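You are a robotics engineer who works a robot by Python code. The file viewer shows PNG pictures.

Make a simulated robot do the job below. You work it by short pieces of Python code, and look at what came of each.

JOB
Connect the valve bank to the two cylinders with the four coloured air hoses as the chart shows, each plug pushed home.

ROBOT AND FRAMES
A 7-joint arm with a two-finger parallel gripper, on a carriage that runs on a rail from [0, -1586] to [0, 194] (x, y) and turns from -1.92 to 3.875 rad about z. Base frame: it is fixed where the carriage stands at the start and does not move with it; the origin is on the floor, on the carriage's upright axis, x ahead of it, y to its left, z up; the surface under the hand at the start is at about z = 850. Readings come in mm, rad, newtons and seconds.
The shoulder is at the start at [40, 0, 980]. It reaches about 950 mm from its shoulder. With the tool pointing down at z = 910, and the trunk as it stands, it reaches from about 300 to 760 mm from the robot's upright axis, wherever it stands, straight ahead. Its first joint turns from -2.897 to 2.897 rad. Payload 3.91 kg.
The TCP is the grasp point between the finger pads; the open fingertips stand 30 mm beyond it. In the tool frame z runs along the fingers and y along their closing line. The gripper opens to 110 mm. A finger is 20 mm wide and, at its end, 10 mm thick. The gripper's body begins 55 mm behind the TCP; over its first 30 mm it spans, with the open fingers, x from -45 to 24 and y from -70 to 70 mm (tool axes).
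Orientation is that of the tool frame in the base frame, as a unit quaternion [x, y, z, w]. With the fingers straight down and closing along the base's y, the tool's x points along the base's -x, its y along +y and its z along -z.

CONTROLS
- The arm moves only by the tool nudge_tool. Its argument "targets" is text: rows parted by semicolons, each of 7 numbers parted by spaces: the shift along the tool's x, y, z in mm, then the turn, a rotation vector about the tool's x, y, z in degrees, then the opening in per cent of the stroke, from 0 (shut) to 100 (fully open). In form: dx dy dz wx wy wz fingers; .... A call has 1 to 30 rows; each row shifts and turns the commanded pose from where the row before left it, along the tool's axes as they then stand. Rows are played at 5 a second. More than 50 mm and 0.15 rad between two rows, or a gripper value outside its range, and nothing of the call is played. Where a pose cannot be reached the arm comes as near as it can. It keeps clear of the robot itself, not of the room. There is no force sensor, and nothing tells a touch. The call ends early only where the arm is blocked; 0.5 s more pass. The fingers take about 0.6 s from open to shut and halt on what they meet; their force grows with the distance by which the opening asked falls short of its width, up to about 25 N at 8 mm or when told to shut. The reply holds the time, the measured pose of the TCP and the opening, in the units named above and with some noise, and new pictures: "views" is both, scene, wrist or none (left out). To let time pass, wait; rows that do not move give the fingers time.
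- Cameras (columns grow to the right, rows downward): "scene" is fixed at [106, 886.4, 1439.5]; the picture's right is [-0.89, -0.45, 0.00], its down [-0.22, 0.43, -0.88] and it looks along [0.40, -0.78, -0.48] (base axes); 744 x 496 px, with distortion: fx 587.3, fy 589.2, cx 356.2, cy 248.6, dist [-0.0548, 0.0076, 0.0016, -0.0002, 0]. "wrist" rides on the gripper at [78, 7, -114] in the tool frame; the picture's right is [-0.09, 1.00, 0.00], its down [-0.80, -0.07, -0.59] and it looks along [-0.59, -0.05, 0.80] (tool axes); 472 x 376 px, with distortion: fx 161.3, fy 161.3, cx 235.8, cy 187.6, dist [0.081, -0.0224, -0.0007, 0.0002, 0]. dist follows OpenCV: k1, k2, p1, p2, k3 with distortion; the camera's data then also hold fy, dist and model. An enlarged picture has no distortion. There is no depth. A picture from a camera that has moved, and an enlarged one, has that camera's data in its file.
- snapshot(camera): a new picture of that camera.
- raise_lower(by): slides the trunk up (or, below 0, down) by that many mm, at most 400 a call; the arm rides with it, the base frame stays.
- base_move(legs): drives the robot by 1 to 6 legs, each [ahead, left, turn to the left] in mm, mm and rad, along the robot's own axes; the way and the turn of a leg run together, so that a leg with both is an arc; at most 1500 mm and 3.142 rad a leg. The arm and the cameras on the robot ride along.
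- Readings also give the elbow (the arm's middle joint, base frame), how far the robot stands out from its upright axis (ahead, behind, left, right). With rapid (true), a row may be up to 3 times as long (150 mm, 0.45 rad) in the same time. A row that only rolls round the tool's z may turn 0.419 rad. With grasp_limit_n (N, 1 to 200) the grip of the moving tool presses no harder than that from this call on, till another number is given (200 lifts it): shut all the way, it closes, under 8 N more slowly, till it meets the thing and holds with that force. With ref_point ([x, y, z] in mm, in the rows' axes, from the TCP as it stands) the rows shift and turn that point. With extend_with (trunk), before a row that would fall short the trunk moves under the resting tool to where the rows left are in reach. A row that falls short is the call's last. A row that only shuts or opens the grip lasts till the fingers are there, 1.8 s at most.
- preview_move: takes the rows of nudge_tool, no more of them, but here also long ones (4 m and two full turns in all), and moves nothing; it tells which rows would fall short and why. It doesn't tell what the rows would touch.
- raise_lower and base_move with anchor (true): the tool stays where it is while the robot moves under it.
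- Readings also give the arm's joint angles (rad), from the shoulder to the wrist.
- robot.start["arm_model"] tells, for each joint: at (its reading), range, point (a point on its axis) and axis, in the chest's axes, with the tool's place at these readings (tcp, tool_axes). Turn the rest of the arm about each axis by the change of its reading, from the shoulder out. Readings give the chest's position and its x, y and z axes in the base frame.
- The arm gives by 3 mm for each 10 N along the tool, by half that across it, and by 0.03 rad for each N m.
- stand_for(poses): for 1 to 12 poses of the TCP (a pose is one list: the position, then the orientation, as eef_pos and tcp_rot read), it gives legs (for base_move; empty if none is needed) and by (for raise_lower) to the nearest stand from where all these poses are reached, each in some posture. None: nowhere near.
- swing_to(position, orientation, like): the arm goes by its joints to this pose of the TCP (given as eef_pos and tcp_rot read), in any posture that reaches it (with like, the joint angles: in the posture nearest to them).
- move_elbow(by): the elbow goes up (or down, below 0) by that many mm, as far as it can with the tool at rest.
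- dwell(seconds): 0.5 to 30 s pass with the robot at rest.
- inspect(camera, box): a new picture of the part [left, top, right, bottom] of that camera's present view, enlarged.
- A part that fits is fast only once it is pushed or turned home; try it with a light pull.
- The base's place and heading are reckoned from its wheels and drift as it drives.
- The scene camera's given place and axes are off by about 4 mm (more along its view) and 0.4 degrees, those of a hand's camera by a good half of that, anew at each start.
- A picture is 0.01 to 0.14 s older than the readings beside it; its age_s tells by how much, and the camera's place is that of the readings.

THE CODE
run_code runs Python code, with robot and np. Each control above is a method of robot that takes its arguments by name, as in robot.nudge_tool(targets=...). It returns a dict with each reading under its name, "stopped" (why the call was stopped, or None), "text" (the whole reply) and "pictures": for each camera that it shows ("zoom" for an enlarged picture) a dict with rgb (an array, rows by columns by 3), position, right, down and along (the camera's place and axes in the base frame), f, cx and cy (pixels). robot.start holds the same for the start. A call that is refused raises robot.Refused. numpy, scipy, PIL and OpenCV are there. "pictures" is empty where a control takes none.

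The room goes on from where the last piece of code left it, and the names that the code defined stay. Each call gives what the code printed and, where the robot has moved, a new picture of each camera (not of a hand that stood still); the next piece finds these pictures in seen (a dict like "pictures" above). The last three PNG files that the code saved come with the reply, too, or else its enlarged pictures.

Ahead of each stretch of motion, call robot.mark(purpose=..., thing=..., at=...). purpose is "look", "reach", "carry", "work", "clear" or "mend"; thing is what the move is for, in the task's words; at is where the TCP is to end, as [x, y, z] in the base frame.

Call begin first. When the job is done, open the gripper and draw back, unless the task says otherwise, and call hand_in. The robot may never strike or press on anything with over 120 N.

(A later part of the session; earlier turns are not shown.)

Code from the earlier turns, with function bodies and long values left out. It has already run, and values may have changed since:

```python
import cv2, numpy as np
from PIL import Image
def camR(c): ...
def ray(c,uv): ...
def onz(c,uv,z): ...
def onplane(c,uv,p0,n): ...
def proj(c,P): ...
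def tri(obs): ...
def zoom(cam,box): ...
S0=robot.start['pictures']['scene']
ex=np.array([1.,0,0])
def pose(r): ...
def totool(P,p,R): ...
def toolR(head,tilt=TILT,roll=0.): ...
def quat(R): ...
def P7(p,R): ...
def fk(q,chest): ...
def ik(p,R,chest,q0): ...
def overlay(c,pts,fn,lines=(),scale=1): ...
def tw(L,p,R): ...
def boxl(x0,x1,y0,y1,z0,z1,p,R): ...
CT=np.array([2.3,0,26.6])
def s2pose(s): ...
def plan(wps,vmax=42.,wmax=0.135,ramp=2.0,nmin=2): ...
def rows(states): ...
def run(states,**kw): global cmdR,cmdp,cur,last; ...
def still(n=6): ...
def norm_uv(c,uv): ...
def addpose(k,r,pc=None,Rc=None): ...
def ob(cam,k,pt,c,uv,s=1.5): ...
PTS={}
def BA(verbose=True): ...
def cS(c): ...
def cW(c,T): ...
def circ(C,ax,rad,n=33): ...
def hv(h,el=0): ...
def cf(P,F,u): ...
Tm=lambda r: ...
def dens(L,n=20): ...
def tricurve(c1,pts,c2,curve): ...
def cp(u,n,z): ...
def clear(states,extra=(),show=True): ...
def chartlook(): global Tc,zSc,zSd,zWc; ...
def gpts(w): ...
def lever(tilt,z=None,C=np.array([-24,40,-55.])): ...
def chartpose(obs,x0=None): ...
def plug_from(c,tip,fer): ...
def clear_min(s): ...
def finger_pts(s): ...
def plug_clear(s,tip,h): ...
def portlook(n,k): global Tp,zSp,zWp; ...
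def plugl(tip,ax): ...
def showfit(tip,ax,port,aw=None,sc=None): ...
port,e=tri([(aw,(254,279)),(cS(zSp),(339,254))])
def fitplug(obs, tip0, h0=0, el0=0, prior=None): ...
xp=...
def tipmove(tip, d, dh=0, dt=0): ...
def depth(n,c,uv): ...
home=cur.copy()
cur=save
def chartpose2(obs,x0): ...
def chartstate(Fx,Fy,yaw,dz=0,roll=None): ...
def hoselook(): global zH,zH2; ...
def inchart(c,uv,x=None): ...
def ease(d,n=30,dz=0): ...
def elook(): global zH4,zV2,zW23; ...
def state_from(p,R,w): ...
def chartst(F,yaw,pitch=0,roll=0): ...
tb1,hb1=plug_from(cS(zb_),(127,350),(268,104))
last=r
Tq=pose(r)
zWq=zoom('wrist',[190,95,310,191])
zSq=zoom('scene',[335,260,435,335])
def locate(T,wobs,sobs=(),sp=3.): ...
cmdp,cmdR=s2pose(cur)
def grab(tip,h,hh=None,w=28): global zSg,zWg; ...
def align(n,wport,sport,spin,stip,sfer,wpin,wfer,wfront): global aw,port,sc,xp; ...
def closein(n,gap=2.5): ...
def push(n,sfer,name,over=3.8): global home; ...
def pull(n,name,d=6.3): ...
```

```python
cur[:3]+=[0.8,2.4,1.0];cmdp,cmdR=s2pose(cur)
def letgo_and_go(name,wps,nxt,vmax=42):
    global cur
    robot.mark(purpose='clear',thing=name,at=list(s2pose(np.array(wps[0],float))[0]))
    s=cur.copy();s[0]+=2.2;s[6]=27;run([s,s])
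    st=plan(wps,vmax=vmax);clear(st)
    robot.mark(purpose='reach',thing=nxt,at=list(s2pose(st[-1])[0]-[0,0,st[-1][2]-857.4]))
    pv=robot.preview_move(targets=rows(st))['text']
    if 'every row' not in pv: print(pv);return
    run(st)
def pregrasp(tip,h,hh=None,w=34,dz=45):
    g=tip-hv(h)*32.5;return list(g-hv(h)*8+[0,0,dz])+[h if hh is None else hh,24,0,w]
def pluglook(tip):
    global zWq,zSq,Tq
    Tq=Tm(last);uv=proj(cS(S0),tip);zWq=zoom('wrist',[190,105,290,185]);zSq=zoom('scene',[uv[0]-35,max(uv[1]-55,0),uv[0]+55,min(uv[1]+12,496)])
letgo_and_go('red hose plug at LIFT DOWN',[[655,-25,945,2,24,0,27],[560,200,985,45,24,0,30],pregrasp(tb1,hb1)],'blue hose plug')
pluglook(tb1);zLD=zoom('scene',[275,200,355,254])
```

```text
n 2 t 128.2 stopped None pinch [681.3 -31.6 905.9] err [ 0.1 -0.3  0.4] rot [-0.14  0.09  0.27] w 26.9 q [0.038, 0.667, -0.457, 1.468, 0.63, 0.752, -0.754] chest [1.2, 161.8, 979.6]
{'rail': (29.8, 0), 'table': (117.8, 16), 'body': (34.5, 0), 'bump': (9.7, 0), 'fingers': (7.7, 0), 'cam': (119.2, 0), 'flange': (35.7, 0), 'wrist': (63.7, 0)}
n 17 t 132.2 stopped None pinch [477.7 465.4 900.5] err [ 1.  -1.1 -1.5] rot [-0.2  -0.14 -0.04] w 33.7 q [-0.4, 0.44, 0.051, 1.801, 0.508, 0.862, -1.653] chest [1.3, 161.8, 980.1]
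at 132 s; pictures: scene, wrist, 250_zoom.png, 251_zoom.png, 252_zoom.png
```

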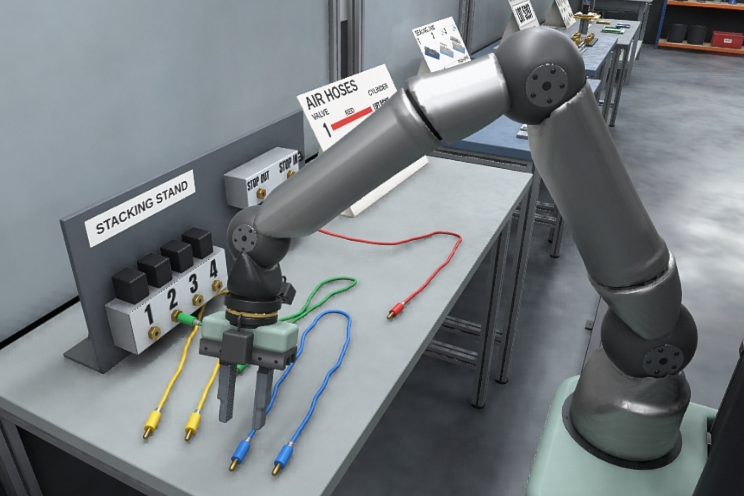

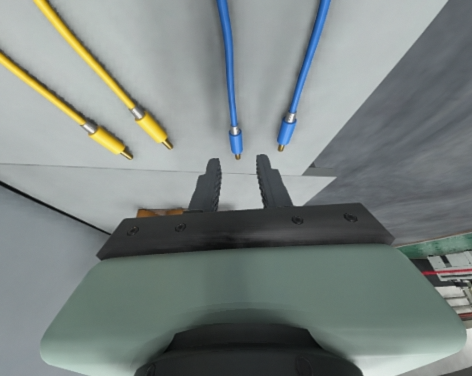

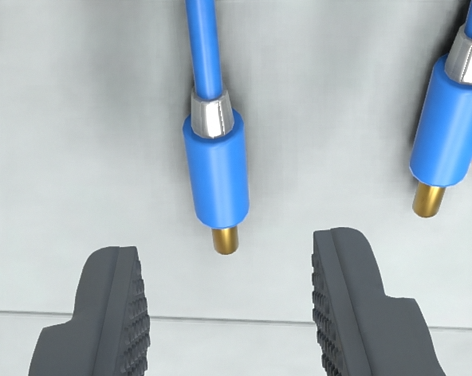

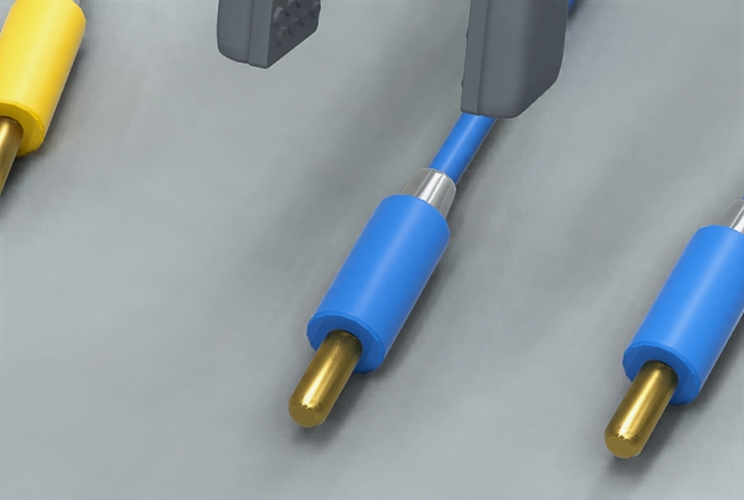

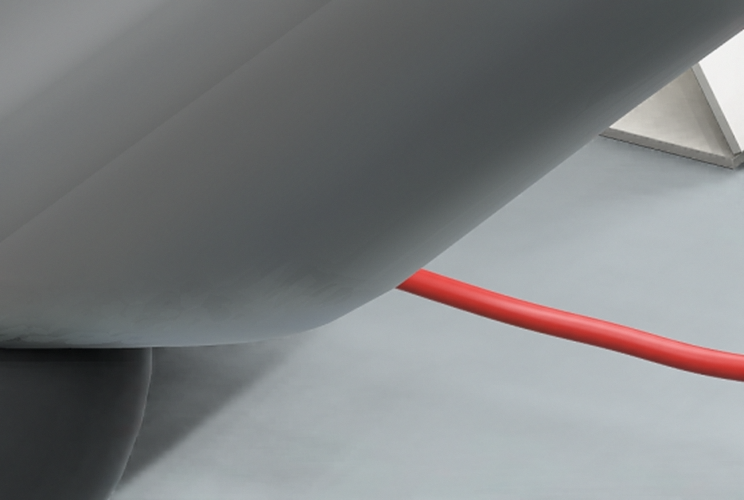

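```python
def checkhand(tip,h,wtip,wfer,sL=None,sR=None):
    w=last['gripper_width']/2
    so=([(zSq,(-10,-w,30),sL)] if sL else [])+([(zSq,(-10,w,30),sR)] if sR else [])
    Tt=locate(Tq,[(zWq,tip-hv(h)*1,wtip),(zWq,tip-hv(h)*53,wfer)],so,1.5);d=Tt[0]+Tt[1]@CT-cur[:3];print('true-cmd',d);return d
d=checkhand(tb1,hb1,(226,243),(208,90),(266,67),(461,110))
if np.abs(d).max()<3: grab(tb1-d,hb1) if False else None
```

```text
d [-1.45 -1.42 -0.14  0.23 -0.22  0.37] res [-0.3  0.6  0.3 -0.6  2.1  0.5 -2.3 -0.5]
true-cmd [-0.94 -2.01 -0.93]
at 132 s; pictures: none, as the robot has not moved
```

```python
def adopt(d):
    global cmdp,cmdR
    cur[:3]+=d;cmdp,cmdR=s2pose(cur)
adopt(d);grab(tb1,hb1)
```

```text
{'rail': (157.5, 4), 'table': (73.1, 4), 'body': (162.9, 4), 'bump': (206.0, 4), 'fingers': (188.6, 0), 'cam': (179.2, 4), 'flange': (173.5, 4), 'wrist': (175.1, 4)}
n 5 t 133.8 stopped None pinch [475.9 474.8 856.9] err [ 0.8  0.5 -0.4] rot [-0.13 -0.06 -0.03] w 28.2 q [-0.396, 0.517, 0.077, 1.82, 0.534, 0.766, -1.689] chest [1.3, 161.7, 980.1]
n 1 t 134.4 stopped None pinch [476.  474.8 856.9] err [ 0.9  0.5 -0.4] rot [-0.13 -0.06 -0.03] w 12.9 q [-0.396, 0.517, 0.077, 1.82, 0.534, 0.766, -1.689] chest [1.3, 161.7, 980.1]
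at 134 s; pictures: scene, wrist, 256_zoom.png, 257_zoom.png
```

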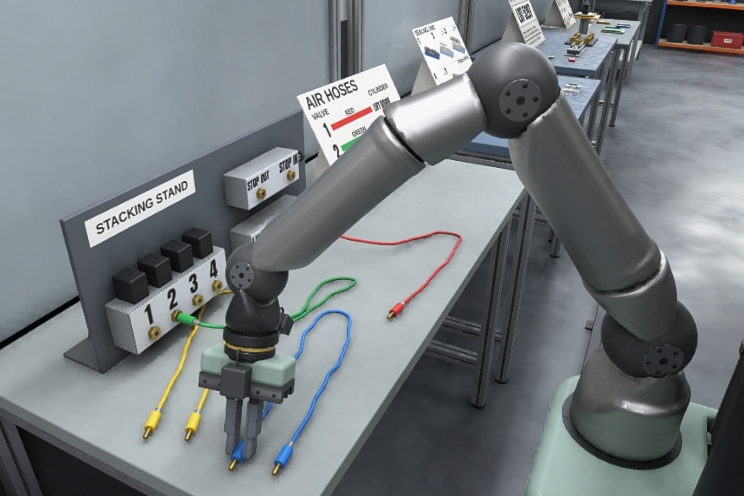

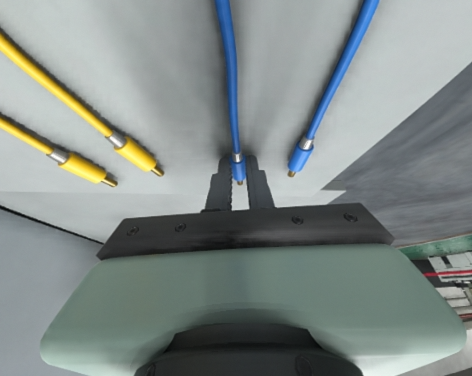

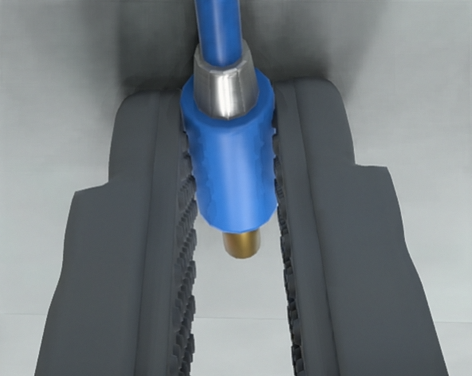

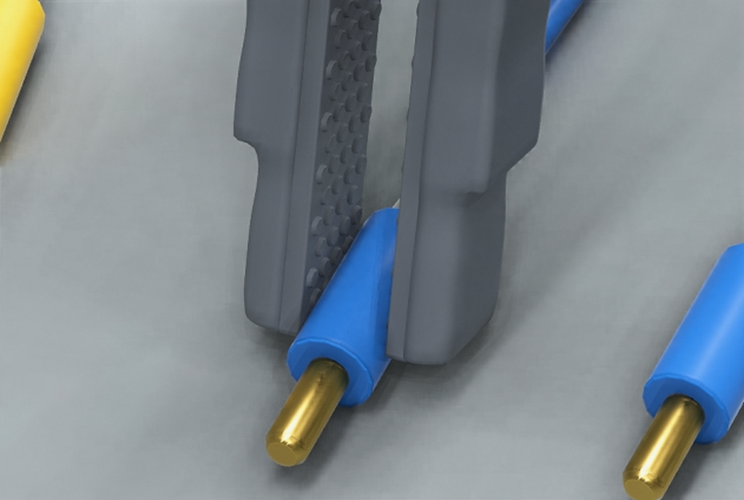

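```python
P=PTS['LU'];print(P)
robot.mark(purpose='carry',thing='blue hose plug to LIFT UP',at=[P[0]-23,P[1],P[2]+25])
st=plan([[490,465,920,95,24,0,0],[570,320,1070,55,24,0,0],[625,130,1000,14,24,0,0]],vmax=38,wmax=0.13);clear(st)
print(robot.preview_move(targets=rows(st))['text'])
r=run(st)
```

```text
[696.17  88.15 904.17]
{'rail': (77.4, 15), 'table': (82.2, 0), 'body': (89.2, 15), 'bump': (72.2, 15), 'fingers': (57.8, 15), 'cam': (181.5, 0), 'flange': (114.0, 15), 'wrist': (148.8, 15)}
every row is in reach
n 16 t 138.1 stopped None pinch [625.8 131.5 999.8] err [ 0.8  1.5 -0.2] rot [-0.05 -0.07  0.08] w 12.9 q [-0.215, 0.344, -0.407, 1.677, 0.41, 0.789, -0.627] chest [1.2, 161.7, 979.4]
at 138 s; pictures: scene, wrist
```

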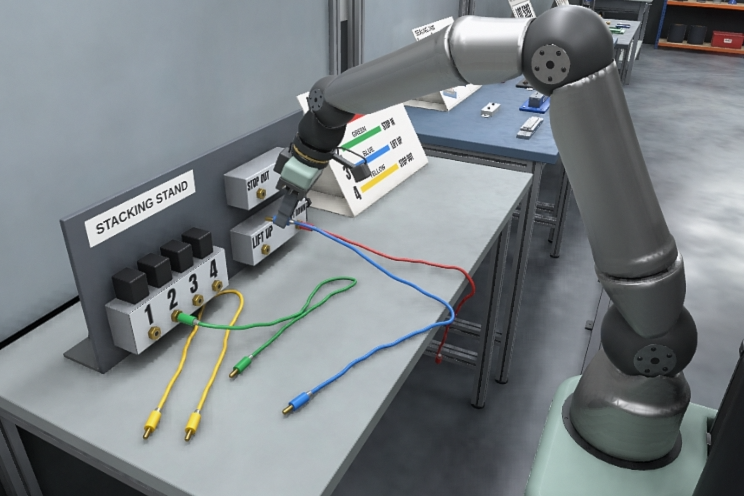

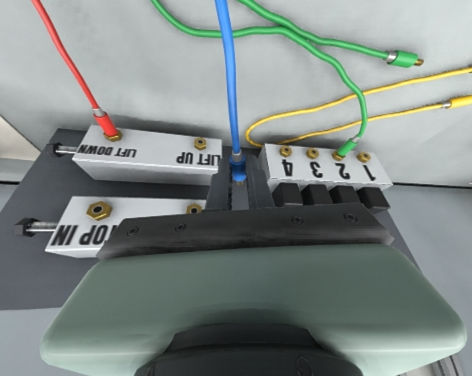

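```python
pre=[P[0]-32.5-15,P[1]-1,P[2]+0.3,0,23.5,0,0]
st=plan([[643,96,935,4,23.5,0,0],pre],vmax=26,wmax=0.1);clear(st)
r=run(st);portlook('LU',0)
```

```text
{'rail': (58.1, 5), 'table': (120.6, 6), 'body': (61.9, 6), 'bump': (37.8, 5), 'fingers': (34.7, 6), 'cam': (146.1, 6), 'flange': (56.5, 6), 'wrist': (87.7, 6)}
n 7 t 143.6 stopped None pinch [651.7  88.9 904.4] err [ 3.   1.8 -0.1] rot [-0.29 -0.04  0.29] w 12.9 q [-0.194, 0.522, -0.445, 1.71, 0.508, 0.592, -0.531] chest [1.2, 161.7, 979.7]
at 144 s; pictures: scene, wrist, 263_zoom.png, 264_zoom.png
```

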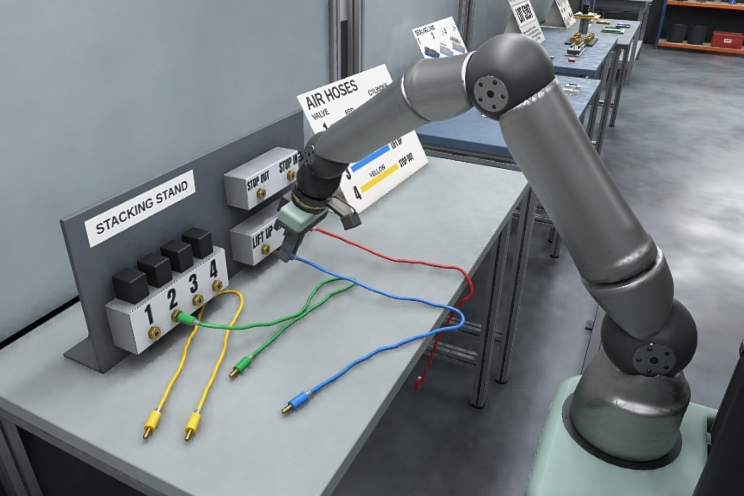

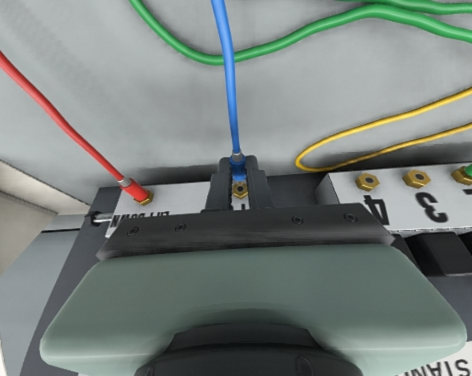

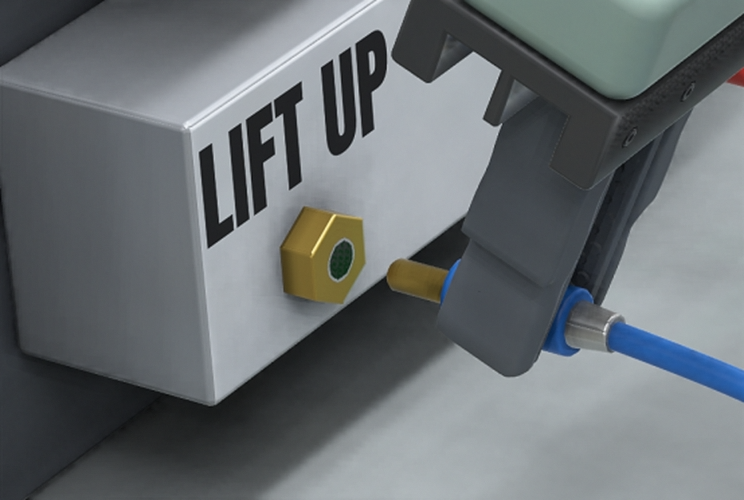

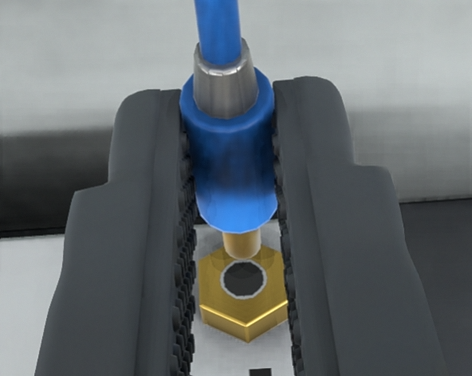

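```python
align('LU',(243,278),(341,260),[(404,259),(444,270),(396,290),(436,302)],(388,273),(614,333),[(223,240),(261,240)],(219,52),(238,233))
if np.abs((port-xp[:3])[1:]).max()<4: closein('LU')
```

```text
port [696.85  87.59 903.69] [array([ 0.2, -1.3]), array([-0.4, -1.2])] [696.17  88.15 904.17]
tip [684.4   88.16 904.02] head,el [0.12 0.08] res [-0.4 -0.8 -1.   0.2  1.1 -0.2 -0.4  0.3 -0.4  0.6 -0.4  0.9  0.8  0.8  0.1  0. ]
port-tip [12.45 -0.57 -0.33]
[658.62  86.63 904.18  -0.08  23.43   0.     0.  ]
{'rail': (49.3, 3), 'table': (120.4, 3), 'body': (51.9, 3), 'bump': (28.4, 3), 'fingers': (24.7, 3), 'cam': (136.0, 3), 'flange': (46.6, 3), 'wrist': (77.7, 3)}
n 4 t 148.5 stopped None pinch [660.2  86.9 904.5] err [1.5 0.3 0.3] rot [-0.18  0.    0.4 ] w 12.9 q [-0.185, 0.545, -0.442, 1.676, 0.508, 0.607, -0.527] chest [1.4, 161.7, 979.7]
at 149 s; pictures: scene, wrist, o1.png, o2.png
```

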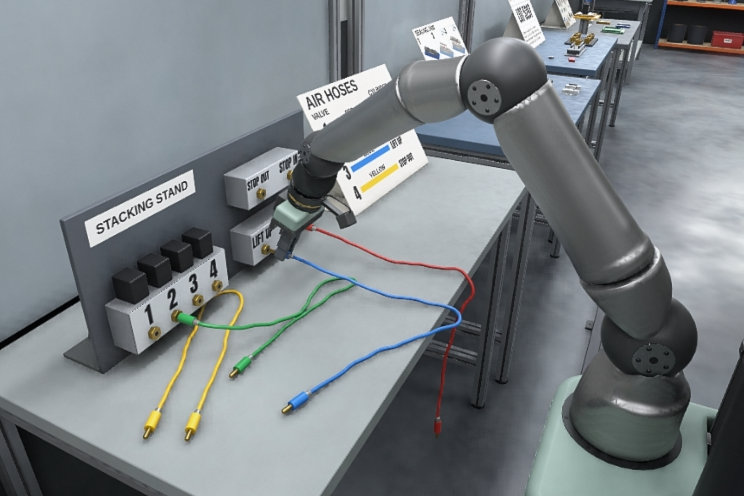

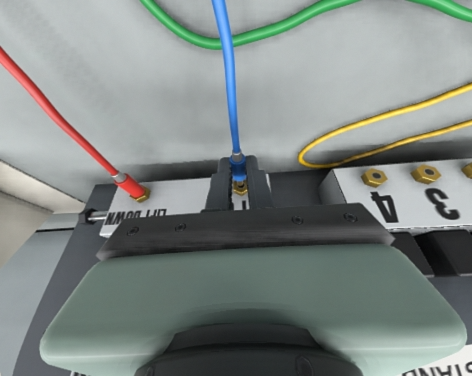

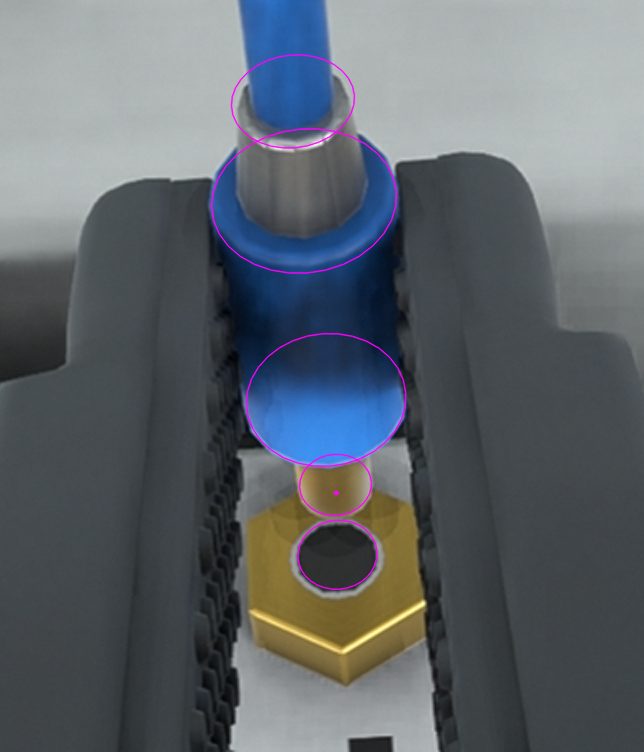

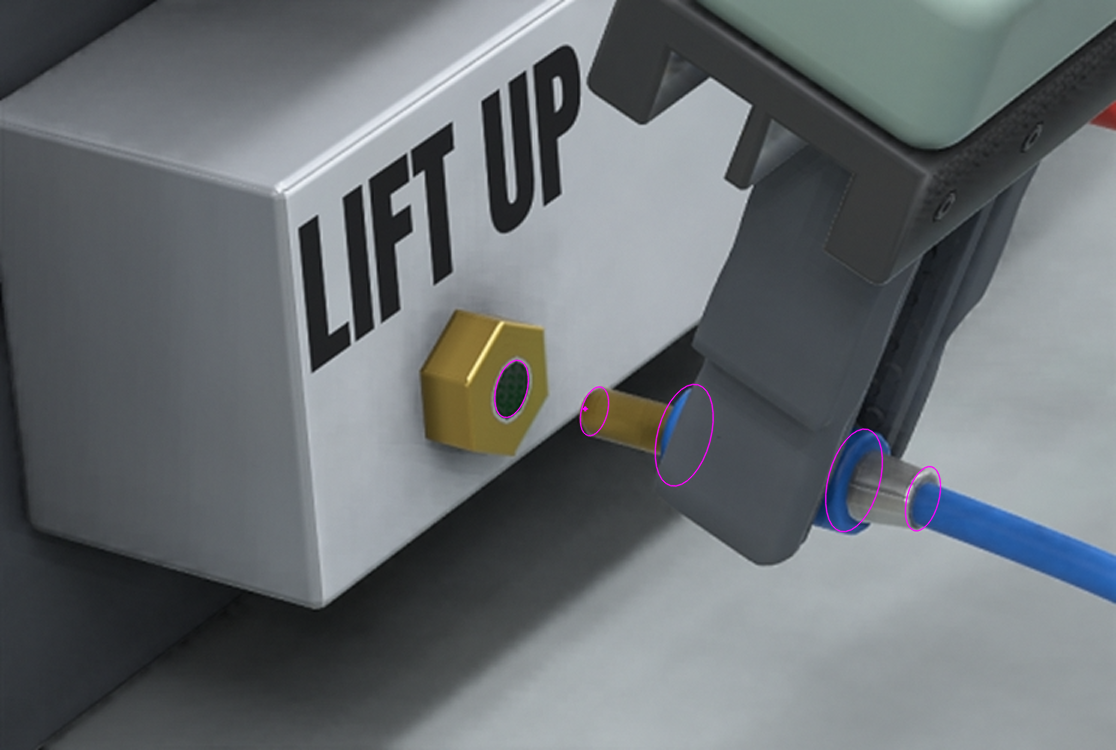

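```python
def show():
    Image.fromarray(zSp['rgb']).save('o1.png');Image.fromarray(zWp['rgb']).save('o2.png')
show()
```

```text
at 149 s; pictures: o1.png, o2.png
```

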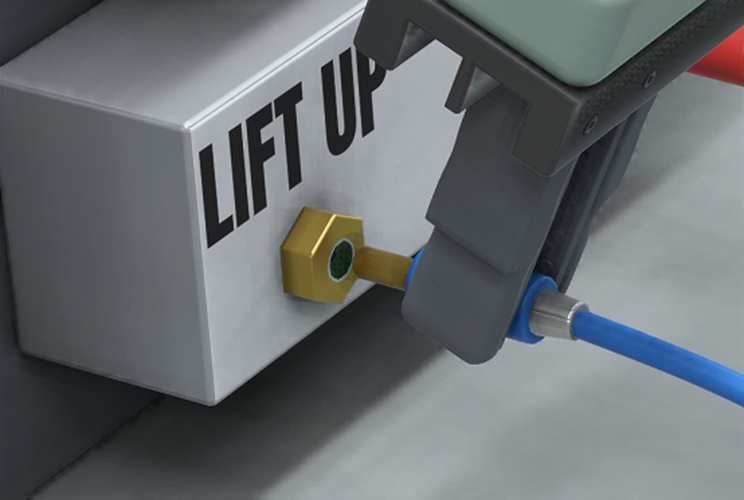

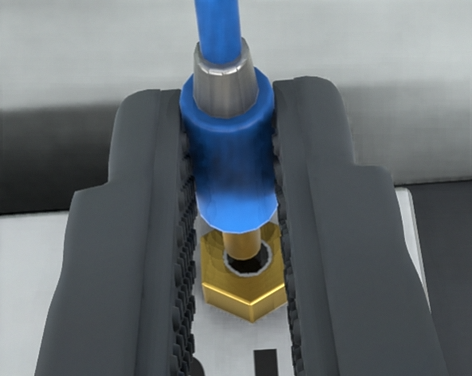

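```python
def push(n,sfer,name,dy=0,dz=0,over=3.8):
    global home,cur
    d=depth(n,zSp,sfer);tr=-d-36+over;print('travel',tr)
    robot.mark(purpose='work',thing=name,at=list(cmdp+[tr,dy,dz]))
    save=cur.copy();pre=[]
    if dy or dz:
        cur=cur.copy();cur[:3]+=[0.7,dy,dz];pre=[cur.copy()]
    s=cur.copy();s[0]=save[0]+tr;st=pre+plan([s],vmax=5);cur=save;clear(st);run(st+[st[-1]]);home=cur.copy();portlook(n,0)
push('LU',(578,321),'blue hose plug into LIFT UP',0.9,-0.4)
```

```text
ferrule end from port face -56.93 off axis 0.1
travel 24.734933699020527
{'rail': (26.8, 7), 'table': (120.0, 0), 'body': (27.4, 7), 'bump': (6.0, 7), 'fingers': (-0.0, 7), 'cam': (111.3, 7), 'flange': (23.3, 7), 'wrist': (53.4, 7)}
n 9 t 150.8 stopped None pinch [680.8  88.4 903.8] err [-2.4  1.   0.1] rot [-0.29  0.47  0.37] w 12.9 q [-0.178, 0.6, -0.443, 1.581, 0.501, 0.658, -0.496] chest [-0.4, 161.5, 979.8]
at 151 s; pictures: scene, wrist, 271_zoom.png, 272_zoom.png
```

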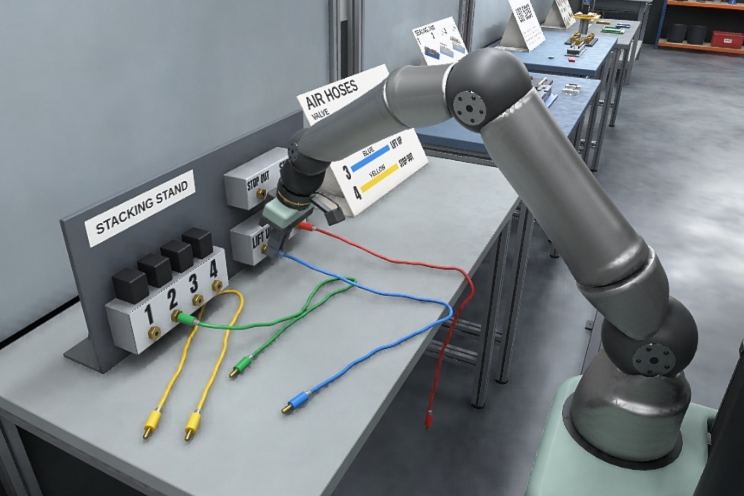

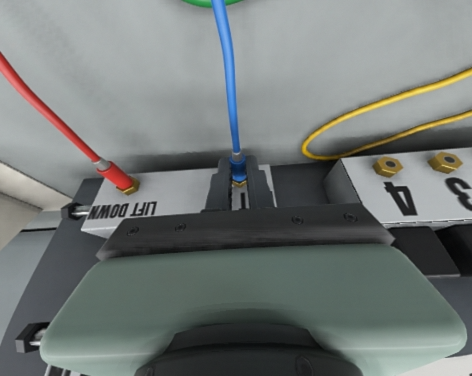

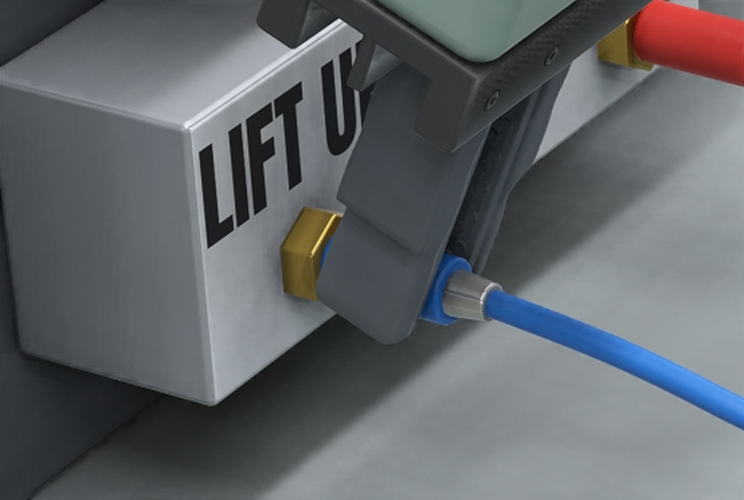

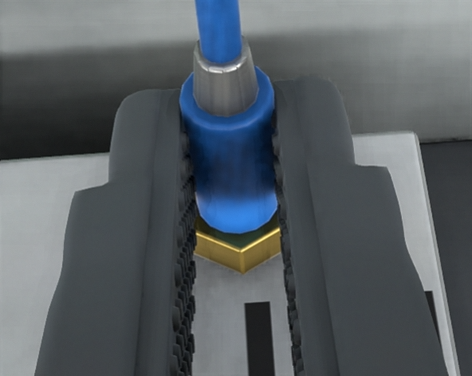

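```python
depth('LU',zSp,(492,302))
pull('LU','blue hose plug at LIFT UP')
zg_=zoom('scene',[180,290,320,385])
tg,hg=plug_from(cS(zg_),(269,453),(381,347))
print([onz(cS(zg_),uv,z).round() for uv,z in zip([(105,178),(200,195),(300,198),(400,182),(480,178),(560,150),(640,122)],(903,897,887,875,866,858,855))])
S=cS(seen['scene']);print('red plug',[onplane(S,(429,420),[x,0,0],ex).round() for x in (300,330,360)])
```

```text
ferrule end from port face -36.71 off axis 0.66
n 4 t 152.1 stopped None pinch [680.7  88.5 903.6] err [ 3.5  1.1 -0.2] rot [-0.41 -0.22  0.35] w 12.9 q [-0.178, 0.59, -0.44, 1.599, 0.506, 0.635, -0.503] chest [0.9, 162.7, 979.5]
tip [575.49 367.25 857.1 ] len 52.8 head 89.6
[array([656., 333., 903.]), array([632., 320., 897.]), array([614., 297., 887.]), array([603., 264., 875.]), array([590., 241., 866.]), array([582., 207., 858.]), array([570., 178., 855.])]
red plug [array([300., 255., 795.]), array([330., 157., 695.]), array([360.,  60., 595.])]
at 153 s; pictures: scene, wrist, 275_zoom.png, 276_zoom.png, 277_zoom.png
```

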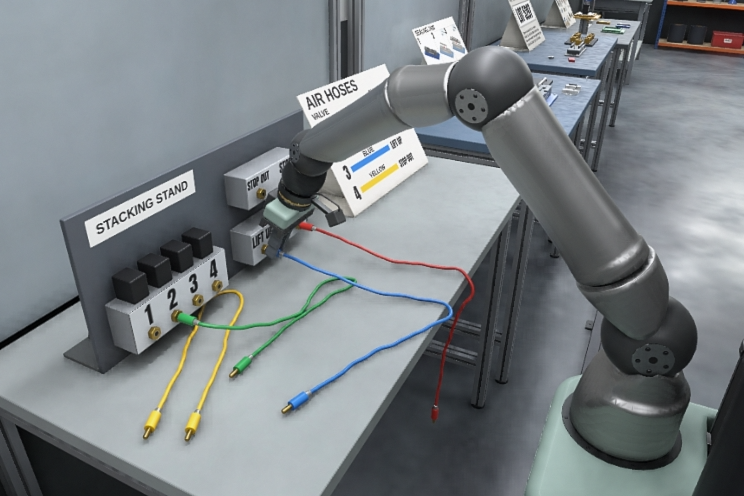

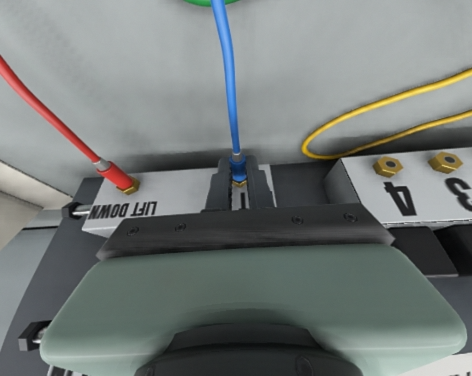

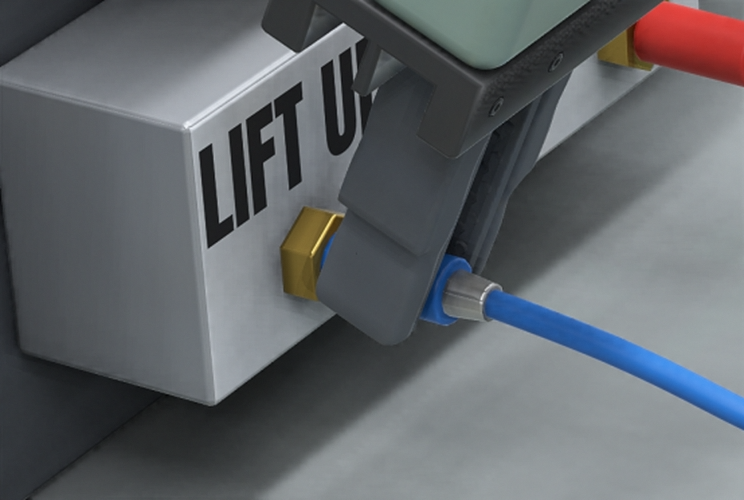

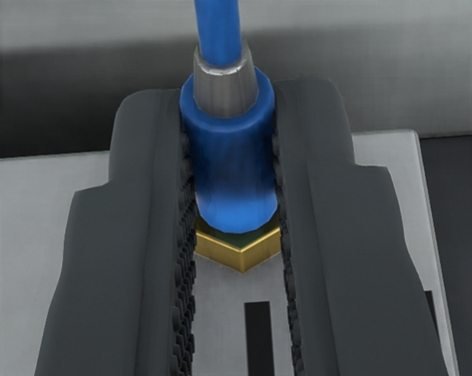

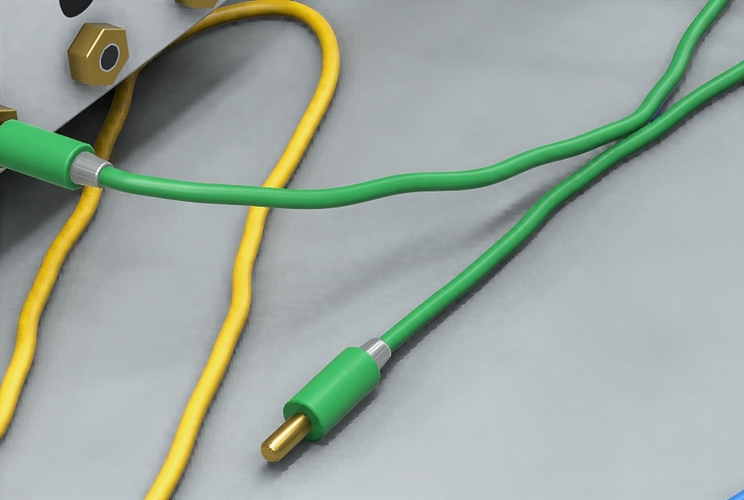

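```python
adopt([1.0,1.0,0])
letgo_and_go('blue hose plug at LIFT UP',[[655,92,945,2,24,0,27],[600,220,965,48,24,0,28],pregrasp(tg,hg,w=28,dz=50)],'green hose plug')
pluglook(tg)
```

```text
n 2 t 153.2 stopped None pinch [681.1  88.8 903.5] err [ 0.8  0.2 -0.3] rot [ 0.07 -0.11  0.33] w 27.0 q [-0.171, 0.593, -0.435, 1.593, 0.511, 0.642, -0.506] chest [0.7, 162.8, 979.5]
{'rail': (30.9, 0), 'table': (122.8, 14), 'body': (35.2, 0), 'bump': (10.4, 0), 'fingers': (8.2, 0), 'cam': (117.7, 14), 'flange': (35.1, 0), 'wrist': (63.8, 0)}
n 15 t 157.3 stopped None pinch [574.5 327.8 906.9] err [-0.9  1.2 -0.1] rot [-0.25 -0.33 -0.01] w 28.0 q [-0.124, 0.513, 0.016, 1.658, 0.494, 0.96, -1.709] chest [1.1, 161.6, 978.6]
at 157 s; pictures: scene, wrist, 282_zoom.png, 283_zoom.png
```

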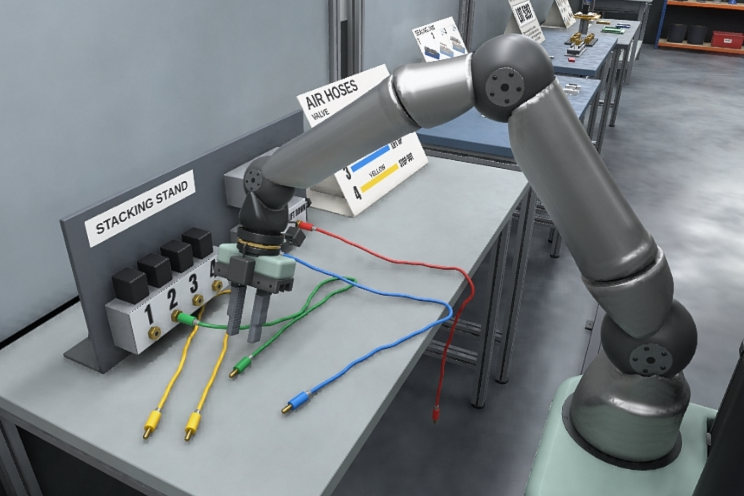

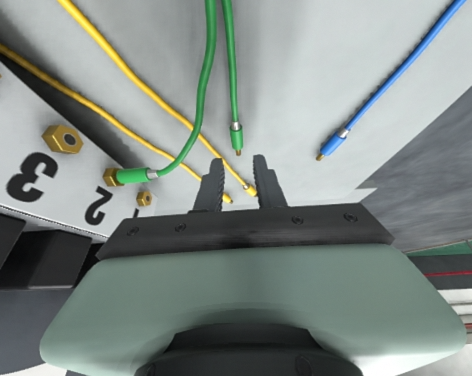

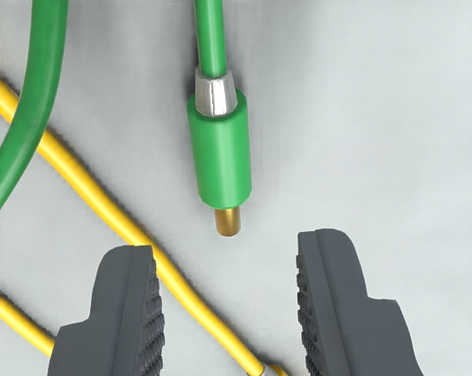

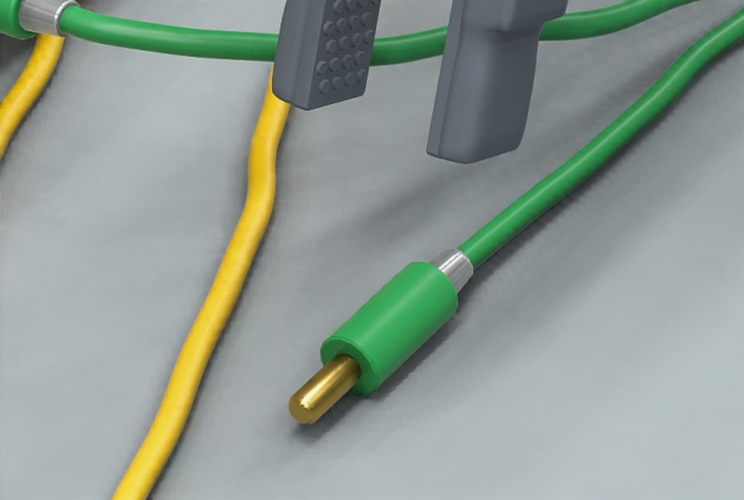

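```python
tg,hg=plug_from(cS(zSq),(301,410),(460,261))
d=checkhand(tg,hg,(228,226),(213,70),(305,109),(427,152))
if np.abs(d).max()<3: adopt(d);grab(tg,hg,w=26)
```

```text
tip [575.62 366.8  857.1 ] len 52.6 head 89.3
d [ 0.08 -1.18 -1.21 -0.21 -0.21  0.38] res [-0.   0.7  0.1 -1.   1.8  0.5 -1.5 -0.6]
true-cmd [-0.27 -0.65 -1.29]
{'rail': (63.9, 4), 'table': (73.1, 4), 'body': (72.8, 4), 'bump': (102.9, 4), 'fingers': (90.8, 2), 'cam': (111.3, 4), 'flange': (85.4, 4), 'wrist': (93.0, 4)}
n 5 t 158.8 stopped None pinch [574.7 335.4 858.5] err [-0.6  1.2  1.2] rot [-0.25 -0.29  0.14] w 25.9 q [-0.119, 0.581, 0.042, 1.695, 0.518, 0.859, -1.749] chest [1.0, 161.6, 978.6]
n 1 t 159.3 stopped None pinch [574.7 335.4 858.5] err [-0.6  1.2  1.2] rot [-0.25 -0.29  0.14] w 13.0 q [-0.119, 0.581, 0.042, 1.696, 0.518, 0.859, -1.749] chest [1.1, 161.6, 978.6]
at 159 s; pictures: scene, wrist, 287_zoom.png, 288_zoom.png
```

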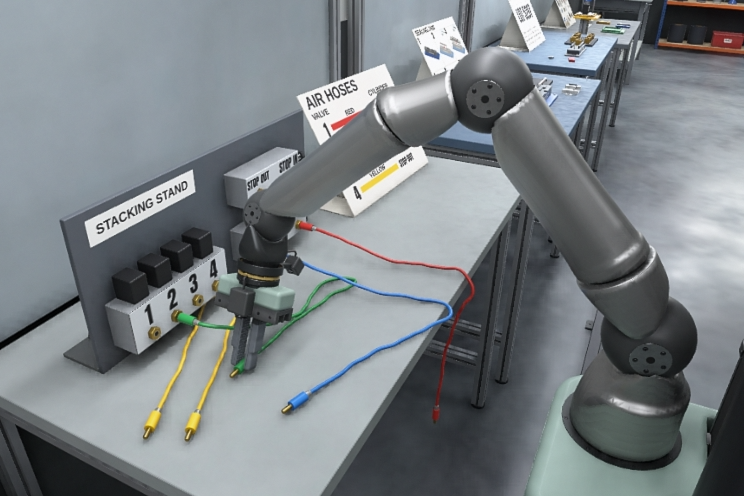

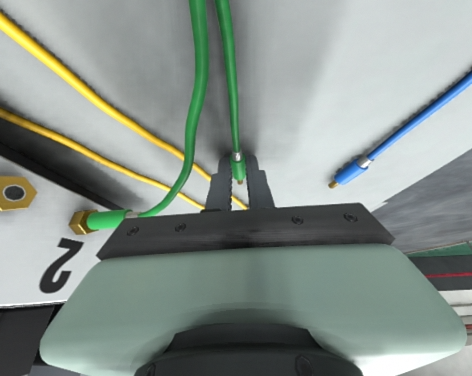

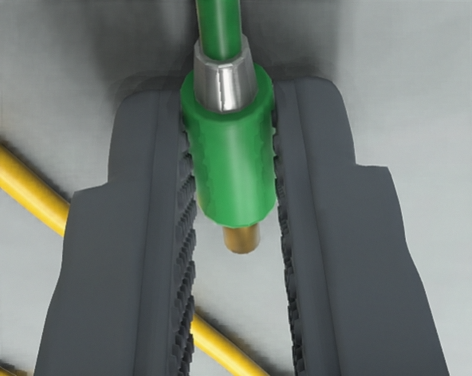

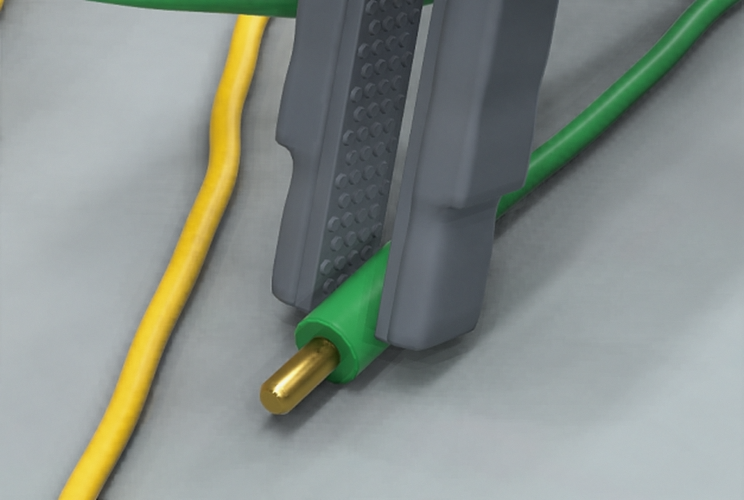

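```python
P=PTS['SI'];print(P)
robot.mark(purpose='carry',thing='green hose plug to STOP IN',at=[P[0]-23,P[1],P[2]+25])
st=plan([[575,338,930,86,24,0,0],[590,290,1110,62,24,0,0],[615,150,1150,30,24,0,0]],vmax=38,wmax=0.13);clear(st)
print(robot.preview_move(targets=rows(st))['text'])
r=run(st)
```

```text
[ 696.    -10.71 1019.12]
{'rail': (65.9, 0), 'table': (82.0, 0), 'body': (76.2, 0), 'bump': (105.8, 0), 'fingers': (98.3, 0), 'cam': (112.4, 0), 'flange': (87.5, 0), 'wrist': (95.5, 0)}
every row is in reach
n 14 t 162.6 stopped None pinch [ 615.   151.  1151.3] err [-0.1  1.1  1.3] rot [-0.19 -0.32  0.28] w 13.0 q [-0.077, 0.274, -0.253, 1.33, 0.346, 1.223, -0.747] chest [1.2, 161.6, 978.4]
at 163 s; pictures: scene, wrist
```

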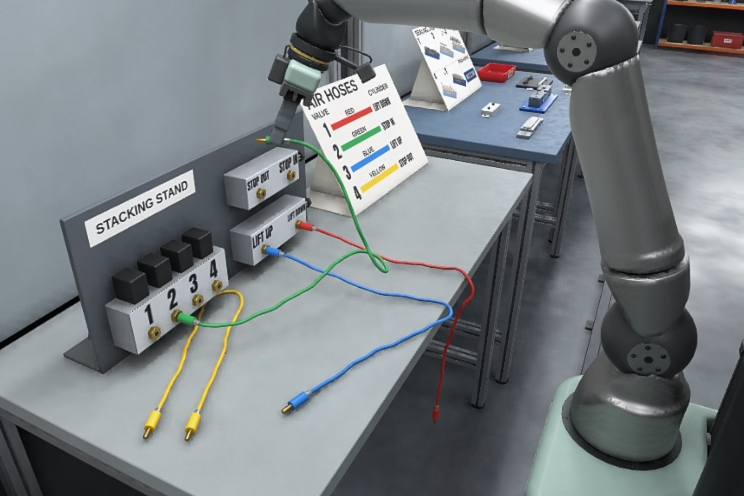

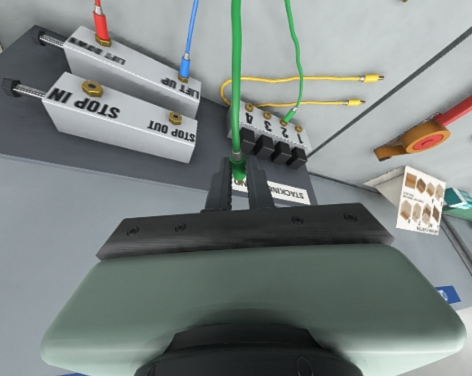

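```python
pre=[P[0]-32.5-15,P[1]-1,P[2]-0.3,0,23,0,0]
st=plan([[632,15,1065,7,23,0,0],pre],vmax=32,wmax=0.12);clear(st)
r=run(st);portlook('SI',0)
```

```text
{'rail': (76.0, 8), 'table': (235.5, 8), 'body': (88.9, 8), 'bump': (67.8, 8), 'fingers': (34.8, 8), 'cam': (171.7, 8), 'flange': (113.3, 8), 'wrist': (144.2, 8)}
n 9 t 165.7 stopped None pinch [ 648.5  -10.6 1020.9] err [-0.1  1.2  2.1] rot [-0.25 -0.18  0.07] w 13.0 q [0.035, 0.457, -0.408, 1.45, 0.405, 0.916, -0.565] chest [0.7, 161.0, 979.1]
at 166 s; pictures: scene, wrist, 294_zoom.png, 295_zoom.png
```

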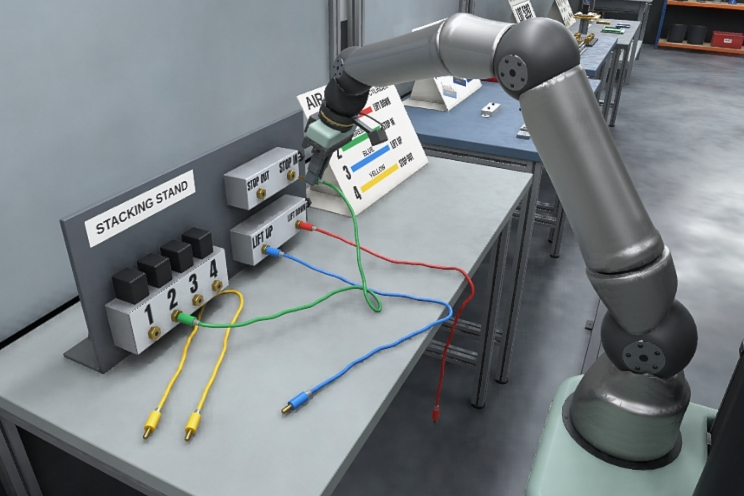

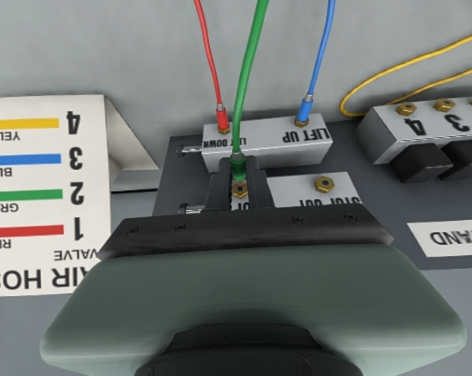

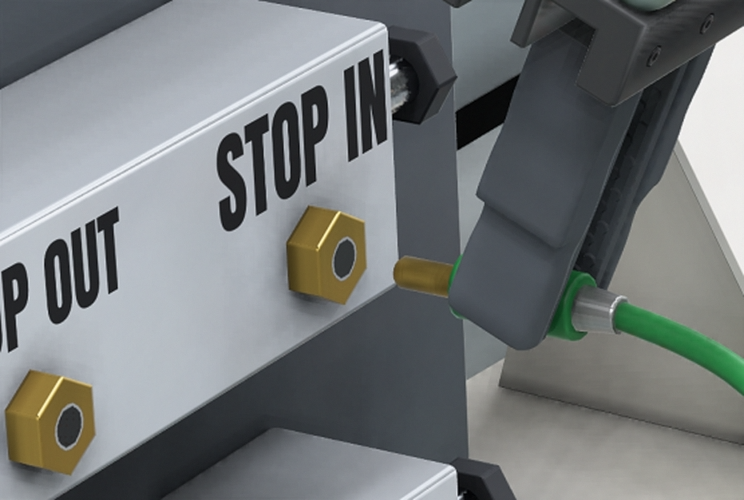

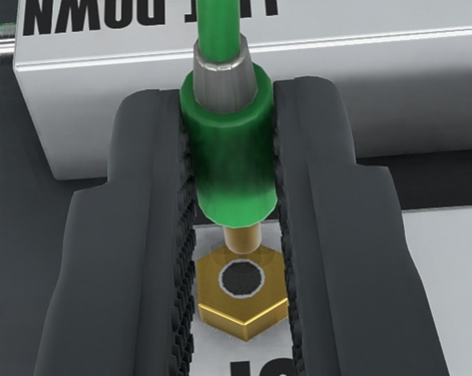

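```python
_showfit=showfit
def showfit(*a,**k): pass
align('SI',(241,278),(344,257),[(410,257),(448,265),(402,286),(444,295)],(393,269),(619,314),[(224,235),(261,235)],(219,48),(238,227))
if np.abs((port-xp[:3])[1:]).max()<4: closein('SI')
```

```text
port [ 696.76  -12.22 1018.47] [array([-0. ,  1.6]), array([0.6, 1.4])] [ 696.    -10.71 1019.12]
tip [ 683.26  -10.9  1018.87] head,el [0.34 0.24] res [-1.2 -1.5 -1.7 -1.3  0.  -0.9 -0.2 -0.6  0.   0.3  0.   1.3  0.1  0.3  0.2  0. ]
port-tip [13.5  -1.32 -0.4 ]
[ 659.51  -12.88 1018.54   -0.24   22.79    0.      0.  ]
{'rail': (66.5, 3), 'table': (235.4, 3), 'body': (80.1, 3), 'bump': (60.6, 3), 'fingers': (23.8, 3), 'cam': (161.5, 3), 'flange': (107.2, 3), 'wrist': (136.4, 3)}
n 4 t 166.6 stopped None pinch [ 660.8   -9.6 1019.8] err [1.2 3.4 1.2] rot [-0.18 -0.28 -0.03] w 13.0 q [0.038, 0.487, -0.408, 1.407, 0.407, 0.932, -0.548] chest [0.7, 161.0, 979.1]
at 167 s; pictures: scene, wrist, 298_zoom.png, 299_zoom.png
```

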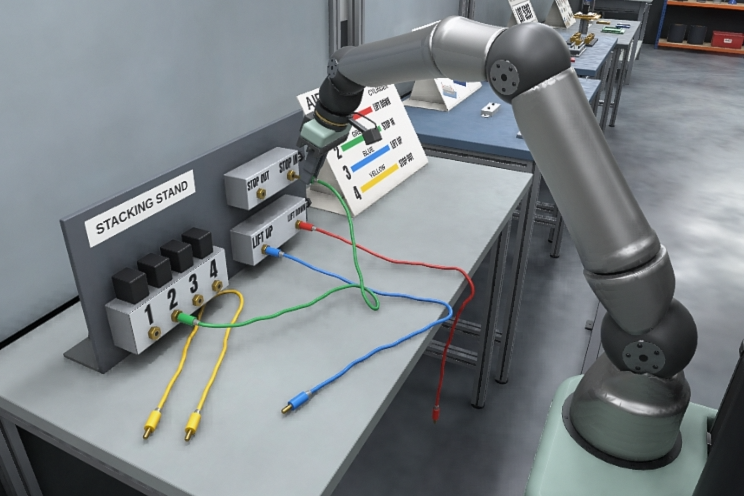

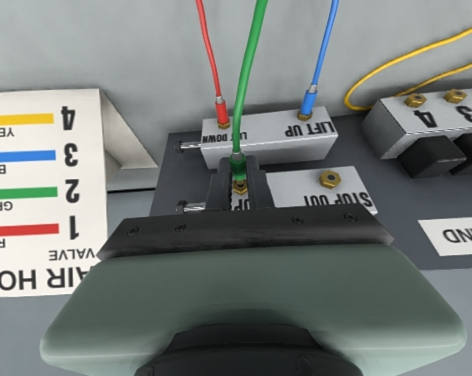

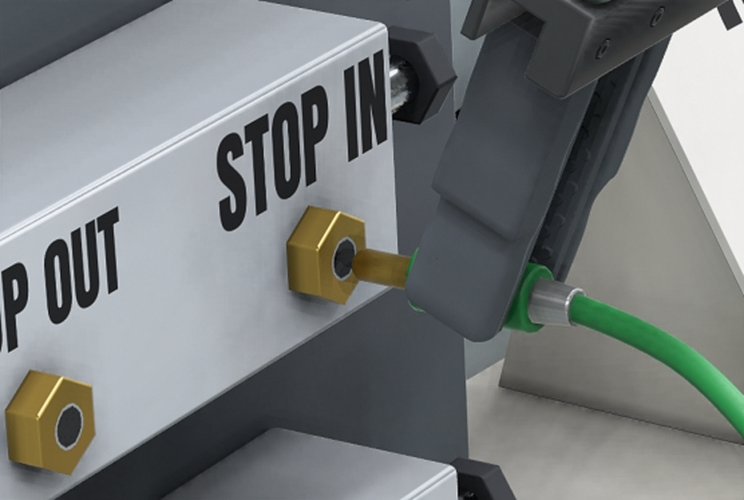

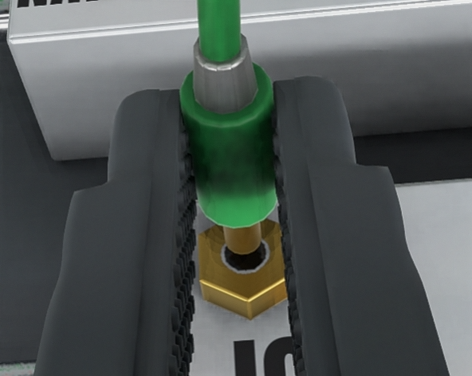

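```python
push('SI',(576,306),'green hose plug into STOP IN',0.3,0.5)
```

```text
ferrule end from port face -56.18 off axis 0.12
travel 23.98405235438062
{'rail': (50.7, 7), 'table': (235.9, 7), 'body': (65.5, 7), 'bump': (50.9, 7), 'fingers': (-0.2, 7), 'cam': (140.9, 7), 'flange': (90.1, 7), 'wrist': (122.3, 7)}
n 9 t 168.5 stopped None pinch [ 678.9  -10.2 1021.1] err [-4.3  2.5  2.1] rot [-0.09  0.64  0.1 ] w 13.0 q [0.03, 0.557, -0.436, 1.299, 0.433, 0.995, -0.538] chest [0.2, 162.2, 978.1]
at 169 s; pictures: scene, wrist, 302_zoom.png, 303_zoom.png
```

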